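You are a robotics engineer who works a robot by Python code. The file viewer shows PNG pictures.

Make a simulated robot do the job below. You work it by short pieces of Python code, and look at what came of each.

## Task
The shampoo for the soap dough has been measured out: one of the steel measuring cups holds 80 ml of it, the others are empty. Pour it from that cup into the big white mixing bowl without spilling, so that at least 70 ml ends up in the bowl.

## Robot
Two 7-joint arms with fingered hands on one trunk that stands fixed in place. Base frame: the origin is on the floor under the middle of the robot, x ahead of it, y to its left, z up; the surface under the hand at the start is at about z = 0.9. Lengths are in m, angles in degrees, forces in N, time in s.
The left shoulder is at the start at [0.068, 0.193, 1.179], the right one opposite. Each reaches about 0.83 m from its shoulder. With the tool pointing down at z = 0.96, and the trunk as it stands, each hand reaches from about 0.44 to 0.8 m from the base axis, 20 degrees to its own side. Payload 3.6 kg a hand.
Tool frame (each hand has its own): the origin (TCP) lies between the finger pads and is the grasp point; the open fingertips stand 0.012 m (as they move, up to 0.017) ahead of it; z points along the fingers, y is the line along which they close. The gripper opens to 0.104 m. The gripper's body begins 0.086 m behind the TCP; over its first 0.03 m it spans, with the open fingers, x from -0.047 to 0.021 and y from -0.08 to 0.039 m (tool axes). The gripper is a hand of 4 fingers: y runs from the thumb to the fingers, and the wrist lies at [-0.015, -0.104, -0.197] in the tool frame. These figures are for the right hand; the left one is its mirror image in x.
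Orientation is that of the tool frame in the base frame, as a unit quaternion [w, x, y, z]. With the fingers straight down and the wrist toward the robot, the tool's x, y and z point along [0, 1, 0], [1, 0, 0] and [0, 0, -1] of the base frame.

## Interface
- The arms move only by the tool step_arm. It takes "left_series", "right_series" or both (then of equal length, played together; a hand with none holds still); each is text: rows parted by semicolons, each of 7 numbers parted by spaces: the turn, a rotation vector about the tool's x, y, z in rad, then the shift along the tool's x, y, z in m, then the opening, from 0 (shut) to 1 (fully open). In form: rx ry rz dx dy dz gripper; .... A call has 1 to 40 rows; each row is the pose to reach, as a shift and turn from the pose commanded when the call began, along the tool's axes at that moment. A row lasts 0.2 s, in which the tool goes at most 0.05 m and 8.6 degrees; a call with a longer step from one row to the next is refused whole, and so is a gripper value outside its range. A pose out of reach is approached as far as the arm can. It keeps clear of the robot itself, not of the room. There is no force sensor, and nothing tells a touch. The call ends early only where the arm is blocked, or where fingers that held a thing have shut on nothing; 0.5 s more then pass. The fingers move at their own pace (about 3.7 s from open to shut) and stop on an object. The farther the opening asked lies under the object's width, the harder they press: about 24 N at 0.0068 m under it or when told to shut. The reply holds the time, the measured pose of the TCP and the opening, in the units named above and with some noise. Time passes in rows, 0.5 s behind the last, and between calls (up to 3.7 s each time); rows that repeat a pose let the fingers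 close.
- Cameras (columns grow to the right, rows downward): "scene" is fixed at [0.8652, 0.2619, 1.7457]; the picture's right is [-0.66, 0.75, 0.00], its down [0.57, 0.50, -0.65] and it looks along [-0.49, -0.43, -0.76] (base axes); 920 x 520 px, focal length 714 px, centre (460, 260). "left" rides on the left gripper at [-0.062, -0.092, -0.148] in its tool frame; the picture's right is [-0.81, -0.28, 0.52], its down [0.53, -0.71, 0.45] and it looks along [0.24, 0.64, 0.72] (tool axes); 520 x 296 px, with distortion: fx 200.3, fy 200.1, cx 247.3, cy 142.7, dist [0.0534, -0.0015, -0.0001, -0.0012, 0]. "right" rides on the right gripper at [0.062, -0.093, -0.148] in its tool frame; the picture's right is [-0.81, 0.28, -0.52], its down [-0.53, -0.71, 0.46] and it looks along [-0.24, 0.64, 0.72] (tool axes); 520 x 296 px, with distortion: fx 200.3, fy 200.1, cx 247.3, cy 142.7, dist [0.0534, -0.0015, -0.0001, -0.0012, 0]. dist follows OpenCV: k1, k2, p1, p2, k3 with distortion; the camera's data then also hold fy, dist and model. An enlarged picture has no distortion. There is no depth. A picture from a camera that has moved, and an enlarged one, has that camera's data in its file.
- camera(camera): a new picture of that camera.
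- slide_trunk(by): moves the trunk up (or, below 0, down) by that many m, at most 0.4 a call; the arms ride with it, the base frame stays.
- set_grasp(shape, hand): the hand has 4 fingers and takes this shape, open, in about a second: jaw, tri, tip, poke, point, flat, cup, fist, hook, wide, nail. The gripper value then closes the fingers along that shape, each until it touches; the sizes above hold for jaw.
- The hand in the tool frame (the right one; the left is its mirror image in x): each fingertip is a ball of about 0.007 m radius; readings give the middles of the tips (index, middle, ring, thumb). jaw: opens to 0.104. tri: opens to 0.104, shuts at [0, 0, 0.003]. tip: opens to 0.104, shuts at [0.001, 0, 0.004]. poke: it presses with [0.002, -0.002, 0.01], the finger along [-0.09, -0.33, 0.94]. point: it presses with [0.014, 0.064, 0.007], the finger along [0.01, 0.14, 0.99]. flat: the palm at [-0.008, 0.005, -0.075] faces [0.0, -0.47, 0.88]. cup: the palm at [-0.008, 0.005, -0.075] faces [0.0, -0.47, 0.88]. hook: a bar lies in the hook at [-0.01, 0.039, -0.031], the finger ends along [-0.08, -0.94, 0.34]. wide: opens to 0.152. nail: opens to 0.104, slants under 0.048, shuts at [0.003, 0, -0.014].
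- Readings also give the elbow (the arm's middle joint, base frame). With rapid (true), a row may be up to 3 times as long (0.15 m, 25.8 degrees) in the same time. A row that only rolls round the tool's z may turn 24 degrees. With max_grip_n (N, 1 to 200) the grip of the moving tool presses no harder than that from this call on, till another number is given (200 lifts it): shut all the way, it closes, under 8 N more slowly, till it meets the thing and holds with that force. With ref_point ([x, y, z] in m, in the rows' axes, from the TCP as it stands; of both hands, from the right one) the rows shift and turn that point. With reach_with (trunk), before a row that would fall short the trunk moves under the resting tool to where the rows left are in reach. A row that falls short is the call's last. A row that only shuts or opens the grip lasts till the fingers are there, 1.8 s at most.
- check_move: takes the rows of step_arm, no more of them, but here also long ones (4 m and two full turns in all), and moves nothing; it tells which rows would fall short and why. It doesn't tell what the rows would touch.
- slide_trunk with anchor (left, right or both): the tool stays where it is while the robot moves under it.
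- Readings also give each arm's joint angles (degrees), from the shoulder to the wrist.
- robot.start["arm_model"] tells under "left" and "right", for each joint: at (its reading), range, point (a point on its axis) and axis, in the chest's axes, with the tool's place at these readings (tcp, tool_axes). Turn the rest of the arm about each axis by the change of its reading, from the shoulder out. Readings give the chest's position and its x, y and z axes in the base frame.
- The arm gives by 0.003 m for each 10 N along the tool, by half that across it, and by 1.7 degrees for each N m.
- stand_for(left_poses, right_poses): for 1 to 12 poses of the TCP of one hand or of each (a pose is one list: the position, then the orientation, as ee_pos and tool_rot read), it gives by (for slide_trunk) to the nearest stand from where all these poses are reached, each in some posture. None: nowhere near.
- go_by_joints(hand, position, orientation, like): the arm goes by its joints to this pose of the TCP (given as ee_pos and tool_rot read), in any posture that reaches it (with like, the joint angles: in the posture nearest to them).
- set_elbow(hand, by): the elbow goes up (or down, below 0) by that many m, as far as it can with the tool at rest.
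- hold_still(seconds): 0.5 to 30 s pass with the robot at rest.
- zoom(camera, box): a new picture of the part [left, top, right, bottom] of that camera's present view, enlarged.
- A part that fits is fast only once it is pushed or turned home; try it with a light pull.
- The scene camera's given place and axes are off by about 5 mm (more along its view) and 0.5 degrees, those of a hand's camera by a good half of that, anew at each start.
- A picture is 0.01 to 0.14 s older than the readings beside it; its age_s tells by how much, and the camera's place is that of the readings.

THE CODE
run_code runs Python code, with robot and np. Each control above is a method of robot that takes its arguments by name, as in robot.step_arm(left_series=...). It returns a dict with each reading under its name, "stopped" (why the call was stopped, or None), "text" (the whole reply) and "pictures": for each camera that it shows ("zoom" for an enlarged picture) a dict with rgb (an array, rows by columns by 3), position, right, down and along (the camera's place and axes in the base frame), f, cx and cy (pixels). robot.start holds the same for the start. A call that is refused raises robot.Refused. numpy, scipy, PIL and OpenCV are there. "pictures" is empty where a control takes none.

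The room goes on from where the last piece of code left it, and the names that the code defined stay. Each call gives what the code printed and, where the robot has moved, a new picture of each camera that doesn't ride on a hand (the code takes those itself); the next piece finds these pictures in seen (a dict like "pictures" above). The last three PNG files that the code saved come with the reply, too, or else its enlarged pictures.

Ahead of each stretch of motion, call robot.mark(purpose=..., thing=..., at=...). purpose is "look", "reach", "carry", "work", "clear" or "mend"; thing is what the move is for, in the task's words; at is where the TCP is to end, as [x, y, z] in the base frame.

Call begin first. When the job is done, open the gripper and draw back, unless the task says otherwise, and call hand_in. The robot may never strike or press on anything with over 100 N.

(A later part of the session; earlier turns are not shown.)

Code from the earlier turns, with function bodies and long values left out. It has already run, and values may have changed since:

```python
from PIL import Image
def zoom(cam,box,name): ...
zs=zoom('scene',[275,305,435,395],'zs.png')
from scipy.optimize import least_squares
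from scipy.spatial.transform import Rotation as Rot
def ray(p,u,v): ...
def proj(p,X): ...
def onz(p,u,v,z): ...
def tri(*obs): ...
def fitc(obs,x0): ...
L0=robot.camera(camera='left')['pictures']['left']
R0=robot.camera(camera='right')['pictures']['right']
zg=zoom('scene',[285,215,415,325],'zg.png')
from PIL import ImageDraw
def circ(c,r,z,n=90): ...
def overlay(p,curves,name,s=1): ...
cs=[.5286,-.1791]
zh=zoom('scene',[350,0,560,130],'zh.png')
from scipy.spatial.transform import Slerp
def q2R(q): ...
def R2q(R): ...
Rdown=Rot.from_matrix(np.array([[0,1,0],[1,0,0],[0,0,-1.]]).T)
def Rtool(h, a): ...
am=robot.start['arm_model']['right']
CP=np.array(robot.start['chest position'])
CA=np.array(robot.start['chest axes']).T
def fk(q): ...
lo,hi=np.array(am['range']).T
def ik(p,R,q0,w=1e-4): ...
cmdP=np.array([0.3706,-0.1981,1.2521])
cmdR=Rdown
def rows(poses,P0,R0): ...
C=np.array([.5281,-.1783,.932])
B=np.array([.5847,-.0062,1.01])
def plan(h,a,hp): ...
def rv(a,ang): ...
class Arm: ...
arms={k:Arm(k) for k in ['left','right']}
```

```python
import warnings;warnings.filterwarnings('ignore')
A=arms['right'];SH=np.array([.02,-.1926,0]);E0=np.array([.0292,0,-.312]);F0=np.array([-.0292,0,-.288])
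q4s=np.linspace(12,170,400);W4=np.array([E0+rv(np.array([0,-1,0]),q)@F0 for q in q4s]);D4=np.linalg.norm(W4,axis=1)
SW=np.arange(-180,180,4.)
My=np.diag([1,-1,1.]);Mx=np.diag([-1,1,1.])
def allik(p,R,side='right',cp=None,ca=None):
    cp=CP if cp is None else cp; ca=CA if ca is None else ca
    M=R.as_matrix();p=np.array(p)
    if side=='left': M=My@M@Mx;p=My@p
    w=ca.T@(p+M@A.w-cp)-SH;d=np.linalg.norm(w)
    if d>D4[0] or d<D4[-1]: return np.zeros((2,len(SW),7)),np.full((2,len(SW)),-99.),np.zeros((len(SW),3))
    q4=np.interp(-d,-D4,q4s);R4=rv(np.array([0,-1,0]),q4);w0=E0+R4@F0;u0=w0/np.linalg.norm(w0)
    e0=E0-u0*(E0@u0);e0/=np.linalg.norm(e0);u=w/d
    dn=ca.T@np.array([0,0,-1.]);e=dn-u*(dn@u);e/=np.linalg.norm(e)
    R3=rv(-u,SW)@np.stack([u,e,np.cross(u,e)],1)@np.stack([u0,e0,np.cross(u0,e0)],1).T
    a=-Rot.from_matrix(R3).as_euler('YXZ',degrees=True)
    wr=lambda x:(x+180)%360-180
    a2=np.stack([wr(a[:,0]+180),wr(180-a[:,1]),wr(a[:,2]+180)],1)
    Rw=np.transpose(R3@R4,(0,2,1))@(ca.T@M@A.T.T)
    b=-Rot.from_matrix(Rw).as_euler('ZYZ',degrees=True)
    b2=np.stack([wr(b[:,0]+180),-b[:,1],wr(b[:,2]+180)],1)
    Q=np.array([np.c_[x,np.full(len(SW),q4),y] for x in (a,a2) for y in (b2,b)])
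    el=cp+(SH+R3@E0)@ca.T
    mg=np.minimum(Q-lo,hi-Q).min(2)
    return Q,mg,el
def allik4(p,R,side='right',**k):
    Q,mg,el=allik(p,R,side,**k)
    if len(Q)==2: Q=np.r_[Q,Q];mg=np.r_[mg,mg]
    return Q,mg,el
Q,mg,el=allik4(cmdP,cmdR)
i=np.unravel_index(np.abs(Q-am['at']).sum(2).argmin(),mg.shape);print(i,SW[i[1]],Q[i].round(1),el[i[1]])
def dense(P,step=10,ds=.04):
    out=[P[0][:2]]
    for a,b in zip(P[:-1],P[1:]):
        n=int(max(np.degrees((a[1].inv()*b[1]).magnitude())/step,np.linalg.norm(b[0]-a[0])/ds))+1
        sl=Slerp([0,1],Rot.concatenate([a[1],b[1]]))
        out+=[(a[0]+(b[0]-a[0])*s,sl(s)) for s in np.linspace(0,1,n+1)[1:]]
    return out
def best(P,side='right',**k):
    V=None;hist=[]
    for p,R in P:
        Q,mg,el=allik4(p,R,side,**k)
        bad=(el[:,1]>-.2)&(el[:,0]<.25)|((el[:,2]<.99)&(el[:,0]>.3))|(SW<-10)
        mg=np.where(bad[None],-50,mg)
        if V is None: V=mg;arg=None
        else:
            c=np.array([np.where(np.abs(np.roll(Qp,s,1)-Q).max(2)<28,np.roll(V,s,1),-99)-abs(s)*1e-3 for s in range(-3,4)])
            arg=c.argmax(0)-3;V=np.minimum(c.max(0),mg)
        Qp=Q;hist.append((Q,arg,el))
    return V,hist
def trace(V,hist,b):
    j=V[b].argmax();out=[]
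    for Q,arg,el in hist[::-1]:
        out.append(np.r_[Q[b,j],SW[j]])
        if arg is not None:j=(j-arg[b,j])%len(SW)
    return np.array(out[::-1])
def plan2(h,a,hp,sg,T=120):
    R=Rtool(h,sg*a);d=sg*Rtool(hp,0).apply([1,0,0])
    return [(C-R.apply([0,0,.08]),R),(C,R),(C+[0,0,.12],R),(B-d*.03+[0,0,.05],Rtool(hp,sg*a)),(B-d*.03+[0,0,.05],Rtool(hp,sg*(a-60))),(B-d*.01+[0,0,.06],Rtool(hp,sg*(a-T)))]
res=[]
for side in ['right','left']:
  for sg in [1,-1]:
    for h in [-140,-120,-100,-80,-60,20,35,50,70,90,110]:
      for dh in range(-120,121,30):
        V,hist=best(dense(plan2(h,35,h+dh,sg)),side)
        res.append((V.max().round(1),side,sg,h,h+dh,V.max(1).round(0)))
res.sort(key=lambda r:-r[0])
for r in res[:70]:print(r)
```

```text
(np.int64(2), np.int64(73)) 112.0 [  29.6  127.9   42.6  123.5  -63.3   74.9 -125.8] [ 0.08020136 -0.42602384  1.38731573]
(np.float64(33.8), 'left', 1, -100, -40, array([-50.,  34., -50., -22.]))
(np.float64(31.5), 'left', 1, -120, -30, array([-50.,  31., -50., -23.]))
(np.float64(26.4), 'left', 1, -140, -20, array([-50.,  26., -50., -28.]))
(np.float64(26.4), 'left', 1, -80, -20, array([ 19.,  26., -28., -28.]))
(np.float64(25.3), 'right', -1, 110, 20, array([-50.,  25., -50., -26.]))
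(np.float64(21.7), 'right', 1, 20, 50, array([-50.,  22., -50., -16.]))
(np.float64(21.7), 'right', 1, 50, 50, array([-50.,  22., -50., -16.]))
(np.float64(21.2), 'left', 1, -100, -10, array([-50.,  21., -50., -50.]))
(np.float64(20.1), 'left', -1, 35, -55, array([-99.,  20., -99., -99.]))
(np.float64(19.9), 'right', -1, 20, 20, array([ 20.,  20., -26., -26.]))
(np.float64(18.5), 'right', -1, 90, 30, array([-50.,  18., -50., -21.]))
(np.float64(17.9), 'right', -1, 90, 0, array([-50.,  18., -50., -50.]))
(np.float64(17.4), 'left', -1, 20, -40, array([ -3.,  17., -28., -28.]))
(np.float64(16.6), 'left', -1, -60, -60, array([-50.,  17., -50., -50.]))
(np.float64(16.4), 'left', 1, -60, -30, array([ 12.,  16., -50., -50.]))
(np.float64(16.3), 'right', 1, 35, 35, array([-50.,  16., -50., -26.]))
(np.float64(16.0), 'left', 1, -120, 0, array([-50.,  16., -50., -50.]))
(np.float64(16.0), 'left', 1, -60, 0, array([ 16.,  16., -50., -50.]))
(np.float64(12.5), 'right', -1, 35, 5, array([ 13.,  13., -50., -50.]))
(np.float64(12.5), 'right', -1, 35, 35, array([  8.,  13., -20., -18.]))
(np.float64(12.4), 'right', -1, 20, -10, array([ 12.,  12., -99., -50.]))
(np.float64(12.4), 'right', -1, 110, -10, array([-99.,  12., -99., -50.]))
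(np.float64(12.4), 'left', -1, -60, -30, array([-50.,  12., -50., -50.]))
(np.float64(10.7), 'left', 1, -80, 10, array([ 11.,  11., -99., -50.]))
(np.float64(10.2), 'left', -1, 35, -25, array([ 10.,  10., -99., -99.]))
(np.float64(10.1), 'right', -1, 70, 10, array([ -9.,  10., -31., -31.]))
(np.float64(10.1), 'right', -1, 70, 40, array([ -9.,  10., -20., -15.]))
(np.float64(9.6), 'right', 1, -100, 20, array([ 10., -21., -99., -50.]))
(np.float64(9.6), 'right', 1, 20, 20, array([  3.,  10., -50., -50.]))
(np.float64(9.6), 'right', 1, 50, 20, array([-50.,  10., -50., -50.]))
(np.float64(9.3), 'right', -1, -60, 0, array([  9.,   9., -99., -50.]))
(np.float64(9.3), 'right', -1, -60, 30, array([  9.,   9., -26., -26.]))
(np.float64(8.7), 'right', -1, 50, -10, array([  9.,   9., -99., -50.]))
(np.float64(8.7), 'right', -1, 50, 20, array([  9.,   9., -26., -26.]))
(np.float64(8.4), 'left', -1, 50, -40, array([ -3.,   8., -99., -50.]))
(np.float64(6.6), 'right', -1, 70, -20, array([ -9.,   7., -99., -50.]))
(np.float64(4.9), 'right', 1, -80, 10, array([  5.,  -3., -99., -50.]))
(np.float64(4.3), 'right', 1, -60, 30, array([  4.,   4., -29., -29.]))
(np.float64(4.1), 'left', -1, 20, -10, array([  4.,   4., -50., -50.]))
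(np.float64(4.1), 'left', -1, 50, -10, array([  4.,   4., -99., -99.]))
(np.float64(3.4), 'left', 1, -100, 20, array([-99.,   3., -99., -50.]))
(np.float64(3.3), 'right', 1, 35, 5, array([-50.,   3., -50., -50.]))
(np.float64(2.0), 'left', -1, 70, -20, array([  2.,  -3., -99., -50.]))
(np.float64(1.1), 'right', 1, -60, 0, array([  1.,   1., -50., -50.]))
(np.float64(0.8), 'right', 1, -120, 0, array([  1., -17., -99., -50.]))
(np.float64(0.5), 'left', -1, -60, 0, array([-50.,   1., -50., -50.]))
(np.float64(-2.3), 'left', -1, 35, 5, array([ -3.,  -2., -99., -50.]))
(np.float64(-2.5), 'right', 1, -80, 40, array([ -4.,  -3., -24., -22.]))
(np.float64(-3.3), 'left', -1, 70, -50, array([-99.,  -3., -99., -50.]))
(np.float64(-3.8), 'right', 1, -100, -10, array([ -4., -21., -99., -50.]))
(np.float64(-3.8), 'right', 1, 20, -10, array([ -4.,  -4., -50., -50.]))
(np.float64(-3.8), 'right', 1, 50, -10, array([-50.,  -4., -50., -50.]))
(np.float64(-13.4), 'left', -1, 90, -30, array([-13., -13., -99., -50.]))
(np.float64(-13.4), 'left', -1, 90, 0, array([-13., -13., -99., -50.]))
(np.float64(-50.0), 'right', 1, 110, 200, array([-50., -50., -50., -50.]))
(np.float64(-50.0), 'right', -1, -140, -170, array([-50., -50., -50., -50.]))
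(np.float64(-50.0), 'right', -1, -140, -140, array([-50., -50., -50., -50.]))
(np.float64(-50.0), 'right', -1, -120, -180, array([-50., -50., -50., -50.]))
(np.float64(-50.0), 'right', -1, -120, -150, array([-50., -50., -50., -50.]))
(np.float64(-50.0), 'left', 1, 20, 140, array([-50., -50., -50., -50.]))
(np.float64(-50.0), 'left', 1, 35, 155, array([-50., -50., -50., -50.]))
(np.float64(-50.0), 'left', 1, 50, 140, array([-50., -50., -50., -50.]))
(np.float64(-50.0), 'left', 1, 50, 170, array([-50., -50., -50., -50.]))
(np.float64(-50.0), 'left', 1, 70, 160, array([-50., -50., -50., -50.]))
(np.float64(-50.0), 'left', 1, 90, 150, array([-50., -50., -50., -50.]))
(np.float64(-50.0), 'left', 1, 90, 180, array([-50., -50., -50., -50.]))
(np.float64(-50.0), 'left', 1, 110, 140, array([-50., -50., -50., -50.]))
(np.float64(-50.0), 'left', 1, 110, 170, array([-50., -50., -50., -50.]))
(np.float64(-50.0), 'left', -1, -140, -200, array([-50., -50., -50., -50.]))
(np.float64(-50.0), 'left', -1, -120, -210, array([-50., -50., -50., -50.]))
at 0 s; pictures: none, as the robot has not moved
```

```python
np.set_printoptions(suppress=True,linewidth=160)
def ranges(P,side,b,m=8):
    for p,R in P:
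        Q,mg,el=allik4(p,R,side);ok=(mg[b]>m)&(SW>-20);j=np.where(SW>-20,mg[b],-99).argmax()
        print(p.round(3),'sw ok',SW[ok][[0,-1]] if ok.any() else None,ok.sum(),'best',SW[j],mg[b,j].round(0),Q[b,j].round(0),el[j].round(2))
print('right 50');P=dense(plan2(50,35,50,1),15,.1);ranges(P,'right',1)
print('right 55 70');P=dense(plan2(55,35,70,1),15,.1);ranges(P,'right',1)
print('left -60');P=dense(plan2(-60,35,-30,1),15,.1);ranges(P,'left',1)
print('right -60');P=dense(plan2(-60,35,30,1),15,.1);ranges(P,'right',0,2)
for a in [25,30,35,40]:
  for h in [45,50,55,60]:
    print(a,h,[(hp,best(dense(plan2(h,a,hp,1)),'right')[0][1].max().round(0).item()) for hp in [40,50,60,70]])
```

```text
6.] 33 best 84.0 49.0 [121.  29. -81.  87.  78. -65.   7.] [ 0.35 -0.32  1.2 ]
[ 0.608 -0.025  1.06 ] sw ok [  0. 140.] 36 best 88.0 47.0 [122.  28. -85.  96.  62. -68.  14.] [ 0.35 -0.31  1.21]
[ 0.604 -0.022  1.062] sw ok [  4. 144.] 36 best 92.0 40.0 [123.  26. -89. 104.  46. -74.  20.] [ 0.36 -0.3   1.21]
[ 0.6   -0.019  1.065] sw ok [  8. 148.] 36 best 104.0 35.0 [ 130.   22. -102.  109.   35.  -78.   29.] [ 0.36 -0.28  1.24]
[ 0.596 -0.016  1.068] sw ok [  4. 148.] 37 best 116.0 30.0 [ 135.   15. -115.  111.   25.  -85.   36.] [ 0.36 -0.24  1.26]
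[ 0.592 -0.013  1.07 ] sw ok [  0. 148.] 38 best 40.0 31.0 [ 71.   8. -57. 111. -33. -83. -30.] [ 0.29 -0.21  0.96]
right 55 70
[ 0.566 -0.205  0.998] sw ok [ 32. 108.] 20 best 84.0 30.0 [110.  41. -81.  50. 132. -85. -37.] [ 0.32 -0.38  1.15]
[ 0.528 -0.178  0.932] sw ok [ 24. 112.] 23 best 80.0 39.0 [ 97.  47. -72.  67. 124. -76. -32.] [ 0.29 -0.4   1.11]
[ 0.528 -0.178  0.992] sw ok [ 32. 108.] 20 best 80.0 36.0 [104.  49. -74.  70. 127. -79. -27.] [ 0.29 -0.41  1.14]
[ 0.528 -0.178  1.052] sw ok [ 36. 108.] 19 best 80.0 33.0 [112.  49. -76.  70. 130. -82. -22.] [ 0.29 -0.41  1.17]
[ 0.57  -0.097  1.056] sw ok [ 32. 104.] 19 best 84.0 29.0 [118.  29. -83.  49. 134. -86. -30.] [ 0.35 -0.32  1.18]
[ 0.613 -0.016  1.06 ] sw ok None 0 best -180.0 -99.0 [0. 0. 0. 0. 0. 0. 0.] [0. 0. 0.]
[ 0.613 -0.016  1.06 ] sw ok [-16. 112.] 33 best 56.0 21.0 [117.   5. -56.  23. 100. -94. -42.] [ 0.38 -0.19  1.19]
[ 0.613 -0.016  1.06 ] sw ok [  8. 120.] 29 best 88.0 41.0 [123.  18. -87.  51. 122. -74. -36.] [ 0.37 -0.26  1.21]
[ 0.613 -0.016  1.06 ] sw ok [  8. 128.] 31 best 84.0 47.0 [122.  24. -82.  67. 106. -67. -29.] [ 0.36 -0.29  1.21]
[ 0.613 -0.016  1.06 ] sw ok [  8. 136.] 33 best 80.0 51.0 [118.  28. -77.  81.  89. -64. -21.] [ 0.36 -0.31  1.19]
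[ 0.613 -0.016  1.06 ] sw ok [ -4. 136.] 36 best 80.0 52.0 [116.  30. -77.  92.  73. -62. -15.] [ 0.35 -0.32  1.18]
[ 0.609 -0.015  1.062] sw ok [ -4. 140.] 37 best 68.0 42.0 [104.  29. -64. 102.  52. -71. -14.] [ 0.35 -0.32  1.13]
[ 0.605 -0.014  1.064] sw ok [  0. 140.] 36 best 48.0 34.0 [ 86.  20. -46. 110.  30. -81. -27.] [ 0.33 -0.28  1.04]
[ 0.602 -0.012  1.066] sw ok [  0. 140.] 36 best 24.0 28.0 [ 68.   5. -32. 116.   8. -82. -50.] [ 0.29 -0.21  0.96]
[ 0.598 -0.011  1.068] sw ok [ -4. 140.] 37 best 20.0 25.0 [ 60.   4. -33. 119.  -3. -72. -57.] [ 0.26 -0.2   0.93]
[ 0.594 -0.01   1.07 ] sw ok [ -4. 136.] 36 best 16.0 24.0 [ 52.   3. -33. 120. -13. -58. -63.] [ 0.22 -0.19  0.91]
left -60
[ 0.488 -0.201  0.998] sw ok [ 44. 132.] 23 best 88.0 16.0 [115.  -7. -90.  94.  39. -81.  32.] [ 0.37 -0.13  1.17]
[ 0.528 -0.178  0.932] sw ok [ 24. 136.] 29 best 80.0 21.0 [103.  -2. -90.  90.  29. -75.  26.] [ 0.37 -0.15  1.11]
[ 0.528 -0.178  0.992] sw ok [ 32. 144.] 29 best 88.0 21.0 [114.  -2. -90.  91.  40. -76.  28.] [ 0.38 -0.15  1.16]
[ 0.528 -0.178  1.052] sw ok [ 40. 152.] 29 best 96.0 21.0 [125.  -2. -90.  91.  50. -75.  28.] [ 0.37 -0.15  1.22]
[ 0.542 -0.13   1.055] sw ok [ 32. 152.] 31 best 96.0 25.0 [126.   2. -91.  94.  50. -81.  34.] [ 0.38 -0.17  1.22]
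[ 0.556 -0.081  1.057] sw ok [ 44. 148.] 27 best 100.0 29.0 [129.   6. -94.  95.  52. -84.  41.] [ 0.37 -0.2   1.24]
[ 0.57  -0.032  1.06 ] sw ok [ 64. 148.] 22 best 112.0 31.0 [ 138.    8. -104.   95.   60.  -82.   50.] [ 0.36 -0.21  1.28]
[ 0.57  -0.032  1.06 ] sw ok [ 48. 148.] 26 best 104.0 36.0 [134.  15. -98.  95.  63. -77.  48.] [ 0.36 -0.24  1.26]
[ 0.57  -0.032  1.06 ] sw ok [ 36. 144.] 28 best 96.0 41.0 [129.  20. -91.  94.  68. -73.  46.] [ 0.36 -0.27  1.24]
[ 0.57  -0.032  1.06 ] sw ok [ 24. 144.] 31 best 88.0 46.0 [123.  24. -84.  93.  73. -69.  43.] [ 0.36 -0.29  1.21]
[ 0.57  -0.032  1.06 ] sw ok [ 12. 140.] 33 best 84.0 50.0 [120.  28. -81.  91.  81. -63.  40.] [ 0.36 -0.31  1.2 ]
[ 0.57  -0.032  1.06 ] sw ok [  4. 136.] 34 best 80.0 54.0 [115.  31. -77.  88.  89. -58.  35.] [ 0.35 -0.33  1.18]
[ 0.572 -0.029  1.062] sw ok [ -8. 120.] 33 best 80.0 56.0 [113.  33. -78.  85. 103. -52.  29.] [ 0.34 -0.34  1.16]
[ 0.574 -0.025  1.064] sw ok [-16. 108.] 32 best 68.0 55.0 [102.  32. -64.  80. 107. -56.  24.] [ 0.34 -0.34  1.12]
[ 0.576 -0.022  1.066] sw ok [-16. 132.] 30 best 56.0 52.0 [ 92.  29. -50.  76. 109. -60.  21.] [ 0.33 -0.32  1.07]
[ 0.578 -0.018  1.068] sw ok [-16. 132.] 30 best 48.0 49.0 [ 85.  26. -42.  72. 114. -62.  18.] [ 0.32 -0.31  1.04]
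[ 0.58  -0.015  1.07 ] sw ok [-16. 132.] 29 best 40.0 45.0 [ 79.  22. -34.  67. 119. -65.  16.] [ 0.32 -0.29  1.02]
right -60
[ 0.488 -0.201  0.998] sw ok [-16. 124.] 24 best -16.0 4.0 [  46.  -16.    3.  140.  150.  104. -135.] [ 0.19 -0.11  0.9 ]
[ 0.528 -0.178  0.932] sw ok [-16. 128.] 21 best 112.0 16.0 [ 131.   46. -126.  128. -147.   83.  -12.] [ 0.3  -0.4   1.22]
[ 0.528 -0.178  0.992] sw ok [-16. 128.] 25 best 80.0 13.0 [  98.   52.  -75.  131. -149.  101.  -40.] [ 0.27 -0.42  1.11]
[ 0.528 -0.178  1.052] sw ok [-16. 132.] 19 best 88.0 13.0 [ 118.   53.  -86.  131. -135.  100.  -37.] [ 0.28 -0.42  1.19]
[ 0.538 -0.157  1.053] sw ok [-16. 128.] 26 best 68.0 15.0 [  91.   50.  -54.  129. -143.  100.  -62.] [ 0.27 -0.41  1.1 ]
[ 0.549 -0.137  1.054] sw ok [ 24. 128.] 27 best 52.0 18.0 [  77.   41.  -35.  126. -145.   97.  -84.] [ 0.27 -0.38  1.04]
[ 0.559 -0.116  1.055] sw ok [  8. 124.] 30 best 48.0 24.0 [  76.   39.  -31.  120. -138.   89.  -99.] [ 0.27 -0.38  1.03]
[ 0.569 -0.095  1.057] sw ok [ -4. 128.] 34 best 48.0 31.0 [  79.   38.  -32.  113. -128.   82. -112.] [ 0.28 -0.37  1.04]
[ 0.579 -0.074  1.058] sw ok [-16. 128.] 37 best 52.0 41.0 [  85.   38.  -39.  103. -115.   74. -126.] [ 0.3  -0.37  1.06]
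[ 0.589 -0.053  1.059] sw ok [ -8. 124.] 34 best 76.0 31.0 [ 108.   44.  -71.   92.  -89.   54. -141.] [ 0.31 -0.39  1.15]
[ 0.6   -0.032  1.06 ] sw ok [ 12. 136.] 26 best 56.0 11.0 [  98.   30.  -50.   77.  -90.   71. -161.] [ 0.34 -0.33  1.11]
[ 0.6   -0.032  1.06 ] sw ok [ 20. 140.] 26 best 72.0 15.0 [ 110.   34.  -68.   82.  -90.   65. -157.] [ 0.34 -0.34  1.16]
[ 0.6   -0.032  1.06 ] sw ok [ 24. 132.] 28 best 92.0 20.0 [ 127.   34.  -91.   86.  -89.   57. -152.] [ 0.34 -0.34  1.22]
[ 0.6   -0.032  1.06 ] sw ok [ 32. 144.] 29 best 112.0 27.0 [ 142.   28. -112.   90.  -89.   49. -145.] [ 0.33 -0.32  1.29]
[ 0.6   -0.032  1.06 ] sw ok [ 40. 148.] 28 best 104.0 31.0 [ 136.   27. -102.   94. -107.   63. -141.] [ 0.35 -0.31  1.27]
[ 0.6   -0.032  1.06 ] sw ok [ -4. 152.] 28 best 104.0 33.0 [ 135.   23. -101.   96. -117.   73. -139.] [ 0.35 -0.29  1.26]
[ 0.598 -0.029  1.062] sw ok [  0. 160.] 31 best 108.0 34.0 [ 136.   18. -104.   98. -125.   80. -137.] [ 0.36 -0.26  1.27]
[ 0.596 -0.025  1.064] sw ok [  4. 164.] 30 best 116.0 30.0 [ 139.   11. -110.   98. -129.   85. -135.] [ 0.36 -0.23  1.28]
[ 0.594 -0.022  1.066] sw ok [  8. 164.] 30 best 128.0 26.0 [ 143.    3. -120.   98. -130.   88. -131.] [ 0.35 -0.18  1.3 ]
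[ 0.592 -0.018  1.068] sw ok [  8. 164.] 29 best 132.0 20.0 [ 142.   -3. -124.   96. -134.   95. -132.] [ 0.36 -0.15  1.29]
[ 0.59  -0.015  1.07 ] sw ok [  4. 160.] 28 best 36.0 18.0 [ 74.  -5. -57.  94. 133.  96. 154.] [ 0.3  -0.14  0.98]
25 45 [(40, 14.0), (50, 22.0), (60, 28.0), (70, -99.0)]
25 50 [(40, 14.0), (50, 22.0), (60, 28.0), (70, -99.0)]
25 55 [(40, 14.0), (50, 22.0), (60, 28.0), (70, -99.0)]
25 60 [(40, 14.0), (50, 22.0), (60, 28.0), (70, -99.0)]
30 45 [(40, 15.0), (50, 22.0), (60, 28.0), (70, -99.0)]
30 50 [(40, 15.0), (50, 22.0), (60, 28.0), (70, -99.0)]
30 55 [(40, 15.0), (50, 22.0), (60, 28.0), (70, -99.0)]
30 60 [(40, 15.0), (50, 22.0), (60, 28.0), (70, -99.0)]
35 45 [(40, 17.0), (50, 22.0), (60, 18.0), (70, -99.0)]
35 50 [(40, 17.0), (50, 22.0), (60, 18.0), (70, -99.0)]
35 55 [(40, 17.0), (50, 22.0), (60, 18.0), (70, -99.0)]
35 60 [(40, 17.0), (50, 22.0), (60, 18.0), (70, -99.0)]
40 45 [(40, 21.0), (50, 24.0), (60, -99.0), (70, -99.0)]
40 50 [(40, 21.0), (50, 24.0), (60, -99.0), (70, -99.0)]
40 55 [(40, 21.0), (50, 24.0), (60, -99.0), (70, -99.0)]
40 60 [(40, 16.0), (50, 16.0), (60, -99.0), (70, -99.0)]
at 0 s; pictures: none, as the robot has not moved
```

```python
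q0=np.array(am['at'])
for p,R,sw in [([.54,-.21,1.06],Rtool(55,30),88),([.52,-.21,1.12],Rtool(50,20),88),([.48,-.21,1.15],Rtool(45,10),88)]:
    Q,mg,el=allik4(p,R);q1=Q[1,list(SW).index(sw)];print(p,q1.round(0))
    for s in np.linspace(0,1,11):
        P,M,pts=fk(q0+(q1-q0)*s);d=np.array(p)-cmdP;t=np.clip((P-cmdP)@d/(d@d),0,1)
        print('  ',P.round(3),'off',np.linalg.norm(P-cmdP-t*d).round(3),'wrist',pts[5].round(2),'elbow',pts[3].round(2))
```

```text
[0.54, -0.21, 1.06] [122.  50. -89.  67. 135. -81. -30.]
   [ 0.37  -0.197  1.252] off 0.001 wrist [ 0.27 -0.21  1.45] elbow [ 0.08 -0.43  1.38]
   [ 0.374 -0.162  1.303] off 0.062 wrist [ 0.28 -0.29  1.46] elbow [ 0.06 -0.46  1.35]
   [ 0.397 -0.181  1.402] off 0.153 wrist [ 0.28 -0.37  1.44] elbow [ 0.05 -0.48  1.3 ]
   [ 0.435 -0.278  1.487] off 0.256 wrist [ 0.3  -0.44  1.41] elbow [ 0.06 -0.49  1.26]
   [ 0.49  -0.416  1.496] off 0.348 wrist [ 0.32 -0.48  1.36] elbow [ 0.07 -0.5   1.22]
   [ 0.558 -0.525  1.413] off 0.41 wrist [ 0.36 -0.5   1.31] elbow [ 0.1  -0.5   1.19]
   [ 0.624 -0.552  1.278] off 0.403 wrist [ 0.41 -0.5   1.27] elbow [ 0.14 -0.5   1.16]
   [ 0.659 -0.493  1.145] off 0.318 wrist [ 0.45 -0.48  1.23] elbow [ 0.18 -0.48  1.15]
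   [ 0.65  -0.387  1.059] off 0.208 wrist [ 0.5  -0.44  1.22] elbow [ 0.22 -0.47  1.16]
   [ 0.602 -0.283  1.032] off 0.1 wrist [ 0.54 -0.4   1.21] elbow [ 0.26 -0.44  1.17]
   [ 0.54 -0.21  1.06] off 0.0 wrist [ 0.57 -0.36  1.22] elbow [ 0.29 -0.41  1.2 ]
[0.52, -0.21, 1.12] [136.  58. -95.  83. 130. -74. -18.]
   [ 0.37  -0.197  1.252] off 0.001 wrist [ 0.27 -0.21  1.45] elbow [ 0.08 -0.43  1.38]
   [ 0.367 -0.161  1.297] off 0.058 wrist [ 0.27 -0.29  1.45] elbow [ 0.06 -0.45  1.35]
   [ 0.38  -0.166  1.389] off 0.141 wrist [ 0.27 -0.35  1.44] elbow [ 0.04 -0.48  1.31]
   [ 0.408 -0.239  1.478] off 0.233 wrist [ 0.28 -0.41  1.41] elbow [ 0.04 -0.49  1.27]
   [ 0.455 -0.355  1.509] off 0.313 wrist [ 0.3  -0.45  1.38] elbow [ 0.06 -0.5   1.23]
   [ 0.521 -0.455  1.463] off 0.365 wrist [ 0.33 -0.47  1.34] elbow [ 0.08 -0.5   1.2 ]
   [ 0.591 -0.489  1.361] off 0.364 wrist [ 0.37 -0.47  1.31] elbow [ 0.12 -0.5   1.18]
   [ 0.636 -0.447  1.247] off 0.293 wrist [ 0.42 -0.45  1.29] elbow [ 0.15 -0.49  1.18]
   [ 0.636 -0.361  1.16 ] off 0.194 wrist [ 0.46 -0.42  1.28] elbow [ 0.19 -0.48  1.18]
   [ 0.59  -0.272  1.117] off 0.094 wrist [ 0.49 -0.38  1.29] elbow [ 0.23 -0.46  1.21]
   [ 0.52 -0.21  1.12] off 0.0 wrist [ 0.52 -0.34  1.3 ] elbow [ 0.25 -0.44  1.24]
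[0.48, -0.21, 1.15] [ 150.   65. -102.  101.  121.  -69.   -5.]
   [ 0.37  -0.197  1.252] off 0.001 wrist [ 0.27 -0.21  1.45] elbow [ 0.08 -0.43  1.38]
   [ 0.361 -0.16   1.289] off 0.054 wrist [ 0.26 -0.28  1.45] elbow [ 0.05 -0.45  1.35]
   [ 0.366 -0.154  1.372] off 0.128 wrist [ 0.26 -0.34  1.44] elbow [ 0.03 -0.47  1.32]
   [ 0.384 -0.205  1.46 ] off 0.209 wrist [ 0.26 -0.39  1.42] elbow [ 0.03 -0.49  1.28]
   [ 0.421 -0.297  1.506] off 0.277 wrist [ 0.28 -0.42  1.39] elbow [ 0.04 -0.5   1.24]
   [ 0.478 -0.383  1.487] off 0.318 wrist [ 0.3  -0.44  1.36] elbow [ 0.06 -0.5   1.21]
   [ 0.544 -0.419  1.414] off 0.323 wrist [ 0.33 -0.43  1.34] elbow [ 0.09 -0.5   1.19]
   [ 0.592 -0.391  1.32 ] off 0.271 wrist [ 0.37 -0.41  1.33] elbow [ 0.13 -0.5   1.19]
   [ 0.596 -0.324  1.233] off 0.182 wrist [ 0.4  -0.38  1.32] elbow [ 0.16 -0.49  1.2 ]
   [ 0.554 -0.255  1.173] off 0.089 wrist [ 0.42 -0.35  1.33] elbow [ 0.19 -0.48  1.23]
   [ 0.48 -0.21  1.15] off 0.0 wrist [ 0.44 -0.32  1.34] elbow [ 0.2  -0.46  1.26]
at 0 s; pictures: none, as the robot has not moved
```

```python
p1=np.array([.52,-.215,1.14]);R1=Rtool(52,22)
Q,mg,el=allik4(p1,R1);q1=Q[1,list(SW).index(80)];print(q1.round(0))
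robot.mark(purpose='reach',thing='measuring cup with the shampoo',at=[.528,-.178,.939])
def show(r):
    print({k:r[k] for k in ['t','stopped','right_ee_pos','right_tool_rot','right_gripper_width','right_fingertips','right_joint angles','right_elbow','chest position'] if k in r})
try:
    r=robot.go_by_joints(hand='right',position=p1.tolist(),orientation=R2q(R1),like=q1.round(1).tolist())
    print(r['text']);cmdP,cmdR=p1,R1
except robot.Refused as e: print('refused',e)
```

```text
[129.  55. -82.  78. 127. -83. -18.]
t: 5.6
left_ee_pos: [0.4751, 0.1659, 1.3253]
left_tool_rot: [0.0, 0.707, 0.708, -0.001]
left_gripper_width: 0.1034
left_shape: jaw
left_fingertips: [[-0.0059, 0.0576, 0.0032], [0.0112, 0.0588, 0.0046], [0.0282, 0.0606, 0.0004], [0.0002, -0.0593, 0.0022]]
left_joint angles: [145.1, 38.2, -59.4, 92.6, 83.3, -115.0, 51.0]
left_elbow: [0.2939, 0.3641, 1.3123]
right_ee_pos: [0.5188, -0.2155, 1.139]
right_tool_rot: [-0.18, 0.319, 0.928, 0.062]
right_gripper_width: 0.1035
right_shape: jaw
right_fingertips: [[0.0054, 0.0583, 0.0028], [-0.0111, 0.0594, 0.0043], [-0.0279, 0.0598, 0.0001], [0.0007, -0.059, 0.0024]]
right_joint angles: [127.8, 55.4, -80.0, 78.1, 125.8, -83.3, -17.1]
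right_elbow: [0.2674, -0.4316, 1.2214]
trunk travel left (down, up): [-0.412, 0.124]
chest position: [0.0495, 0.0007, 1.1882]
chest axes: [[0.8887, 0.0, -0.4585], [0.0, 1.0, 0.0], [0.4585, 0.0, 0.8887]]
at 6 s; pictures: scene
```

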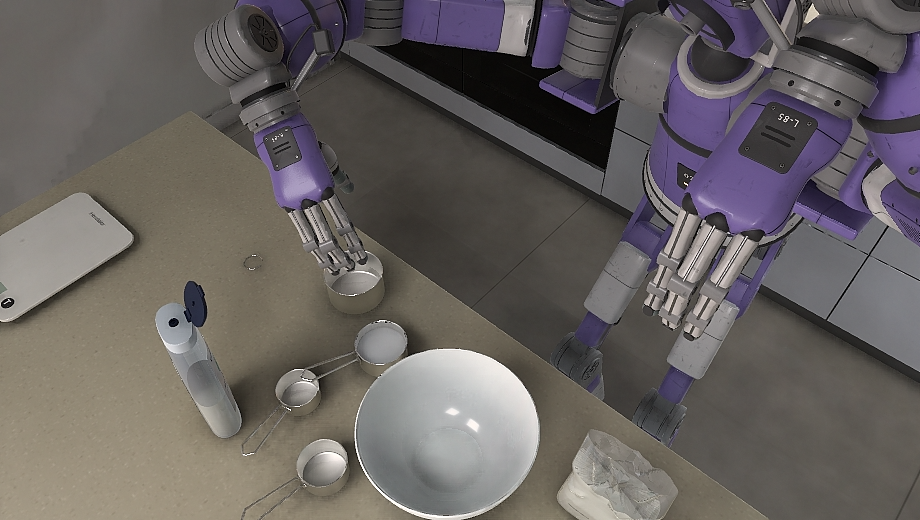

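```python
print(R2q(R1))
H=55;SL=30
Rg=Rtool(H,SL);dl=Rtool(H,0).apply([1,0,0]);dy=Rg.apply([0,1,0])
G=np.array([.5281,-.1783,.9395])-.001*dl
P=[(G-Rg.apply([0,0,.07]),Rg,.9),(G,Rg,.9),(G+[0,0,.12],Rg,.9),(B-dl*.03-dy*.03+[0,0,.055],Rg,.9),(B-dl*.03-dy*.02+[0,0,.05],Rtool(H,SL-60),.9),(B-dl*.01+[0,0,.06],Rtool(H,SL-125),.9)]
print(robot.check_move(right_series=rows(P,cmdP,cmdR))['text'])
h1=robot.camera(camera='right')['pictures']['right']
overlay(h1,[(circ([.5281,-.1783],.035,.9462,30),'red'),(circ(B,.1032,1.01),'lime')],'h1.png',2)
uv=proj(h1,circ([.5281,-.1783],.05,.94));box=[int(x) for x in np.r_[uv.min(0)-5,uv.max(0)+5]]
h1z=zoom('right',box,'h1z.png')
overlay(h1z,[(circ([.5281,-.1783],.035,.9462,40),'red'),(circ([.5281,-.1783],.033,.91,40),'lime')],'h1z.png',2)
```

```text
[-0.18041344951996727, 0.3195865504800328, 0.9281467362630046, 0.06212133247856585]
every row is in reach
right fingertips at the last pose, as now bent (base frame): [[0.629, 0.034, 1.064], [0.629, 0.035, 1.081], [0.625, 0.039, 1.098], [0.561, -0.061, 1.07]]
{'position': array([ 0.4614, -0.2879,  1.2998]), 'right': array([ 0.9147, -0.3637,  0.1765]), 'down': array([-0.1826, -0.7613, -0.6222]), 'along': array([ 0.3607,  0.5369, -0.7627]), 'f': 885.2, 'cx': 370.8, 'cy': -176.9, 'age_s': 0.034} (295, 520, 3)
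at 6 s; pictures: scene, h1.png, h1z.png
```

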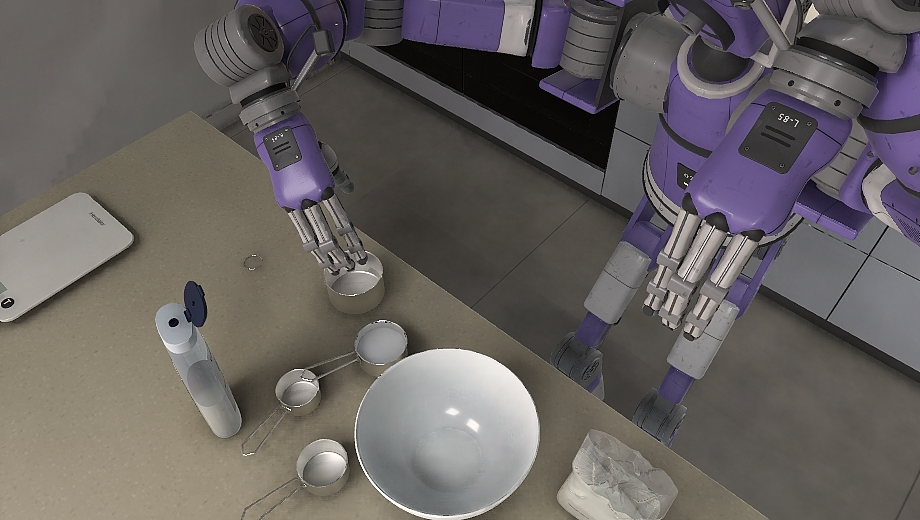

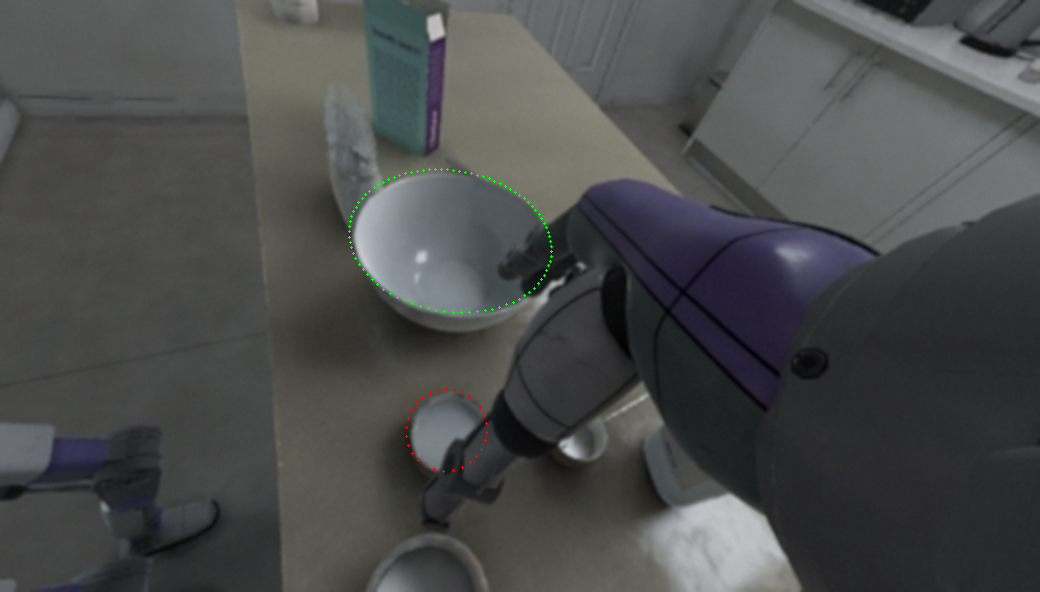

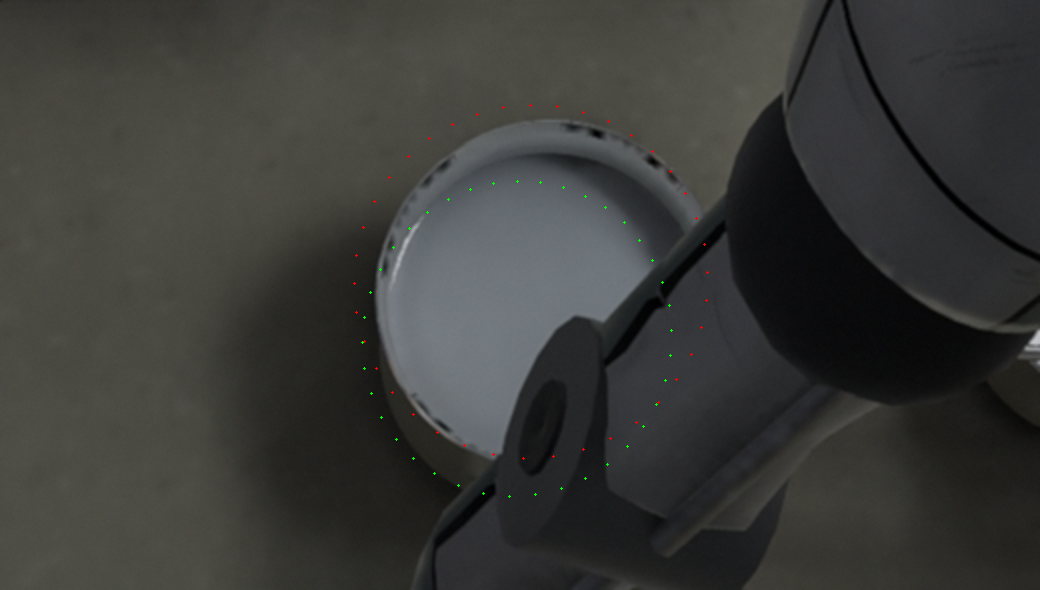

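```python
def move(poses,**k):
    global cmdP,cmdR
    r=robot.step_arm(right_series=rows(poses,cmdP,cmdR),**k)
    cmdP,cmdR=np.array(poses[-1][0]),poses[-1][1]
    show(r)
    print('err mm',((np.array(r['right_ee_pos'])-cmdP)*1000).round(1),'deg',np.degrees((q2R(r['right_tool_rot'])*cmdR.inv()).as_rotvec()).round(2))
    if r['stopped']: print(r['text'])
    return r
def ease(n): 
    s=np.linspace(0,1,n+1)[1:]; return s*s*(3-2*s)
def bez(P,s):
    P=[np.array(p,float) for p in P]
    while len(P)>1:P=[a+(b-a)*s for a,b in zip(P[:-1],P[1:])]
    return P[0]
def slerp(a,b,s): return a*Rot.from_rotvec((a.inv()*b).as_rotvec()*s)
G=np.array([.5293,-.1795,.9395])-.001*dl
zt=Rg.apply([0,0,1]);PG=G-.055*zt
robot.mark(purpose='reach',thing='measuring cup with the shampoo',at=G.round(4).tolist())
r=move([(bez([cmdP,G-.11*zt,PG],s),slerp(cmdR,Rg,s),1-.1*s) for s in ease(9)])
h2=robot.camera(camera='right')['pictures']['right']
uv=proj(h2,circ([.5281,-.1783],.05,.94));box=[int(x) for x in np.r_[uv.min(0)-5,uv.max(0)+5]]
h2z=zoom('right',box,'h2z.png')
overlay(h2z,[(circ([.5293,-.1795],.035,.9462,40),'red')],'h2z.png',2)
s2=zoom('scene',[270,255,470,395],'s2.png')
def tips(r): return np.array(r['right_ee_pos'])+q2R(r['right_tool_rot']).apply(r['right_fingertips'])
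overlay(s2,[(tips(r),'red')],'s2.png')
l2=zoom('left',[430,75,520,165],'l2.png');overlay(l2,[(tips(r),'red'),(circ([.5293,-.1795],.035,.9462,40),'lime')],'l2.png',2)
r2=r
```

```text
{'t': 7.6, 'stopped': None, 'right_ee_pos': [0.5516, -0.1956, 0.9865], 'right_tool_rot': [-0.245, 0.29, 0.922, 0.078], 'right_gripper_width': 0.0925, 'right_fingertips': [[0.0061, 0.0549, 0.0044], [-0.0114, 0.0539, 0.004], [-0.0272, 0.0556, -0.0002], [0.0004, -0.0545, 0.003]], 'right_joint angles': [109.5, 47.2, -81.1, 64.7, 128.5, -77.0, -33.0], 'right_elbow': [0.3014, -0.402, 1.1506], 'chest position': [0.0495, 0.0007, 1.1882]}
err mm [-1.   0.2 -0.6] deg [-0.04 -0.23  0.05]
{'position': array([ 0.5155, -0.2841,  1.1465]), 'right': array([ 0.9443, -0.3257,  0.0466]), 'down': array([-0.215 , -0.7178, -0.6622]), 'along': array([ 0.2491,  0.6153, -0.7479]), 'f': 618.7, 'cx': 353.7, 'cy': -31.8, 'age_s': 0.017} (295, 520, 3)
{'position': array([0.8652, 0.2619, 1.7457]), 'right': array([-0.6639,  0.7478,  0.    ]), 'down': array([ 0.566 ,  0.5025, -0.6536]), 'along': array([-0.4887, -0.4339, -0.7569]), 'f': 2653.3, 'cx': 794.3, 'cy': 18.6, 'age_s': 0.031} (520, 920, 3)
{'position': array([0.3812, 0.1035, 1.4724]), 'right': array([-0.2751, -0.8103, -0.5174]), 'down': array([-0.7136,  0.5328, -0.4549]), 'along': array([ 0.6442,  0.2441, -0.7249]), 'f': 684.4, 'cx': -387.9, 'cy': 221.8, 'age_s': 0.049} (295, 520, 3)
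at 8 s; pictures: scene, h2z.png, s2.png, l2.png
```

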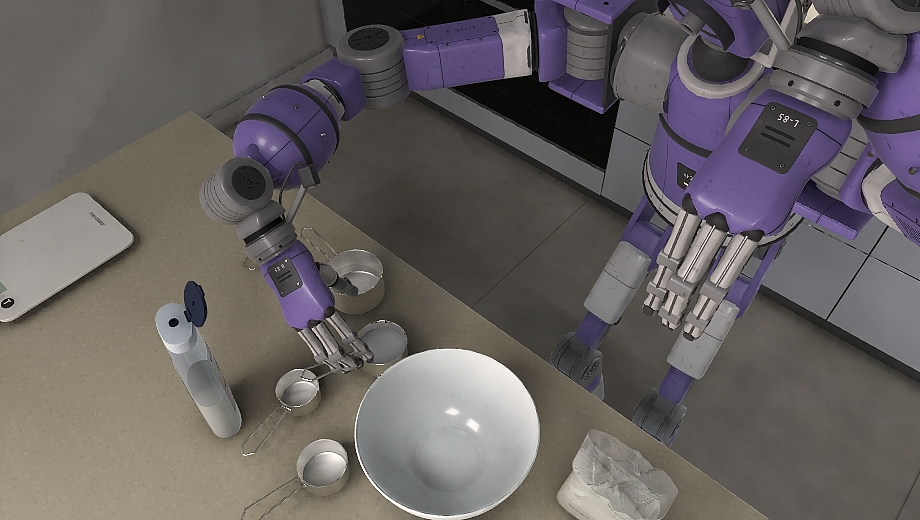

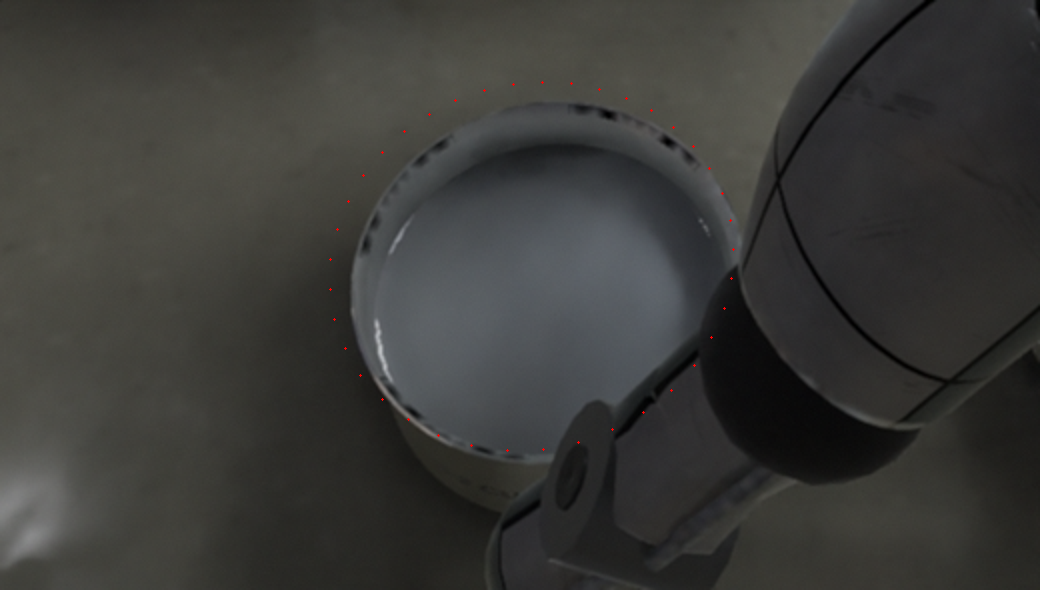

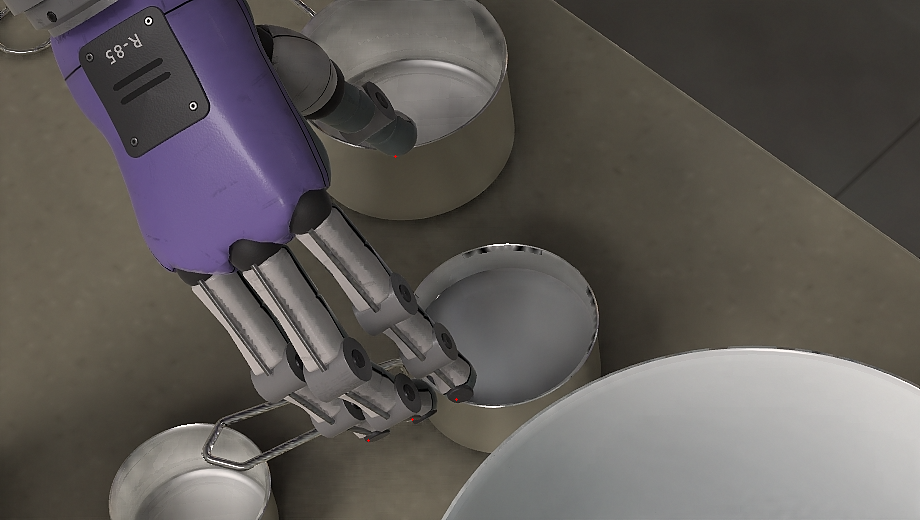

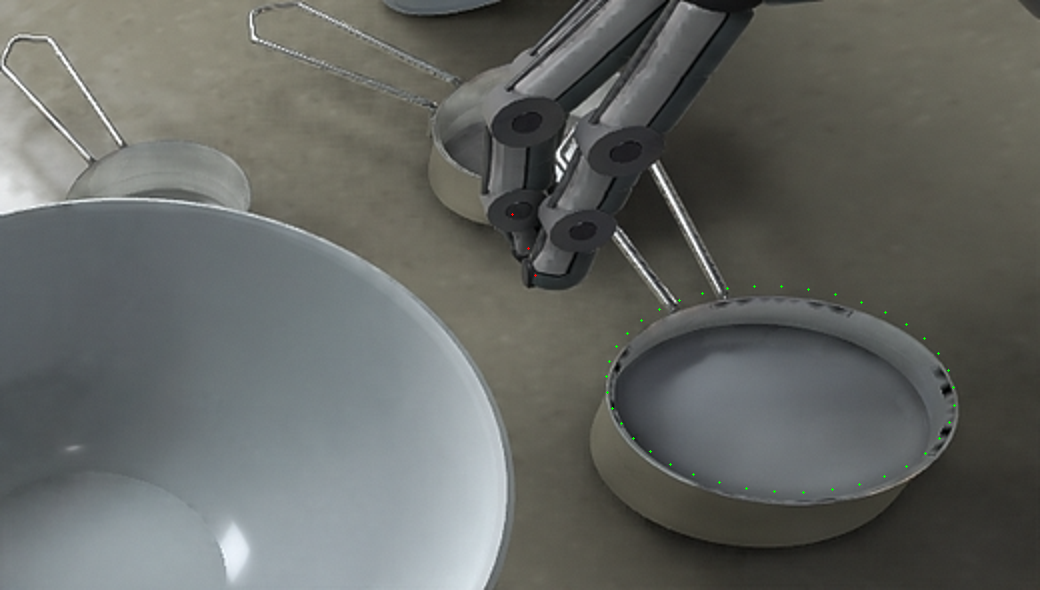

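```python
h2t=zoom('right',[170,105,330,285],'h2t.png');overlay(h2t,[(tips(r2),'red')],'h2t.png',3)
s2t=zoom('scene',[315,270,415,385],'s2t.png');overlay(s2t,[(tips(r2),'red')],'s2t.png',2)
print(proj(h2t,tips(r2))*3,proj(s2t,tips(r2))*2,proj(l2,tips(r2))*2)
overlay(zh,[(tips(robot.start),'red')],'zh.png');print(proj(zh,tips(robot.start)))
```

```text
{'position': array([ 0.5155, -0.2841,  1.1465]), 'right': array([ 0.9443, -0.3257,  0.0466]), 'down': array([-0.215 , -0.7178, -0.6622]), 'along': array([ 0.2491,  0.6153, -0.7479]), 'f': 335.0, 'cx': 255.3, 'cy': 62.8, 'age_s': 0.017} (295, 520, 3)
{'position': array([0.8652, 0.2619, 1.7457]), 'right': array([-0.6639,  0.7478,  0.    ]), 'down': array([ 0.566 ,  0.5025, -0.6536]), 'along': array([-0.4887, -0.4339, -0.7569]), 'f': 3230.1, 'cx': 889.6, 'cy': -45.2, 'age_s': 0.031} (520, 920, 3)
[[791.59166237 162.40484463]
 [854.6786998  207.04442187]
 [922.77775903 230.41897924]
 [638.58349448 688.6747251 ]] [[955.58408706 838.08681664]
 [850.48948207 886.86929371]
 [742.43426286 936.04867967]
 [807.95741128 245.06043798]] [[ 535.71304798  275.17199451]
 [ 528.75216433  248.02679572]
 [ 512.76362215  214.84619864]
 [1101.71529881  219.93559171]]
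[[297.22172557 491.4313717 ]
 [251.97283126 472.72033133]
 [209.05777127 436.54678489]
 [561.37057429 296.4559042 ]]
at 8 s; pictures: h2t.png, s2t.png, zh.png
```

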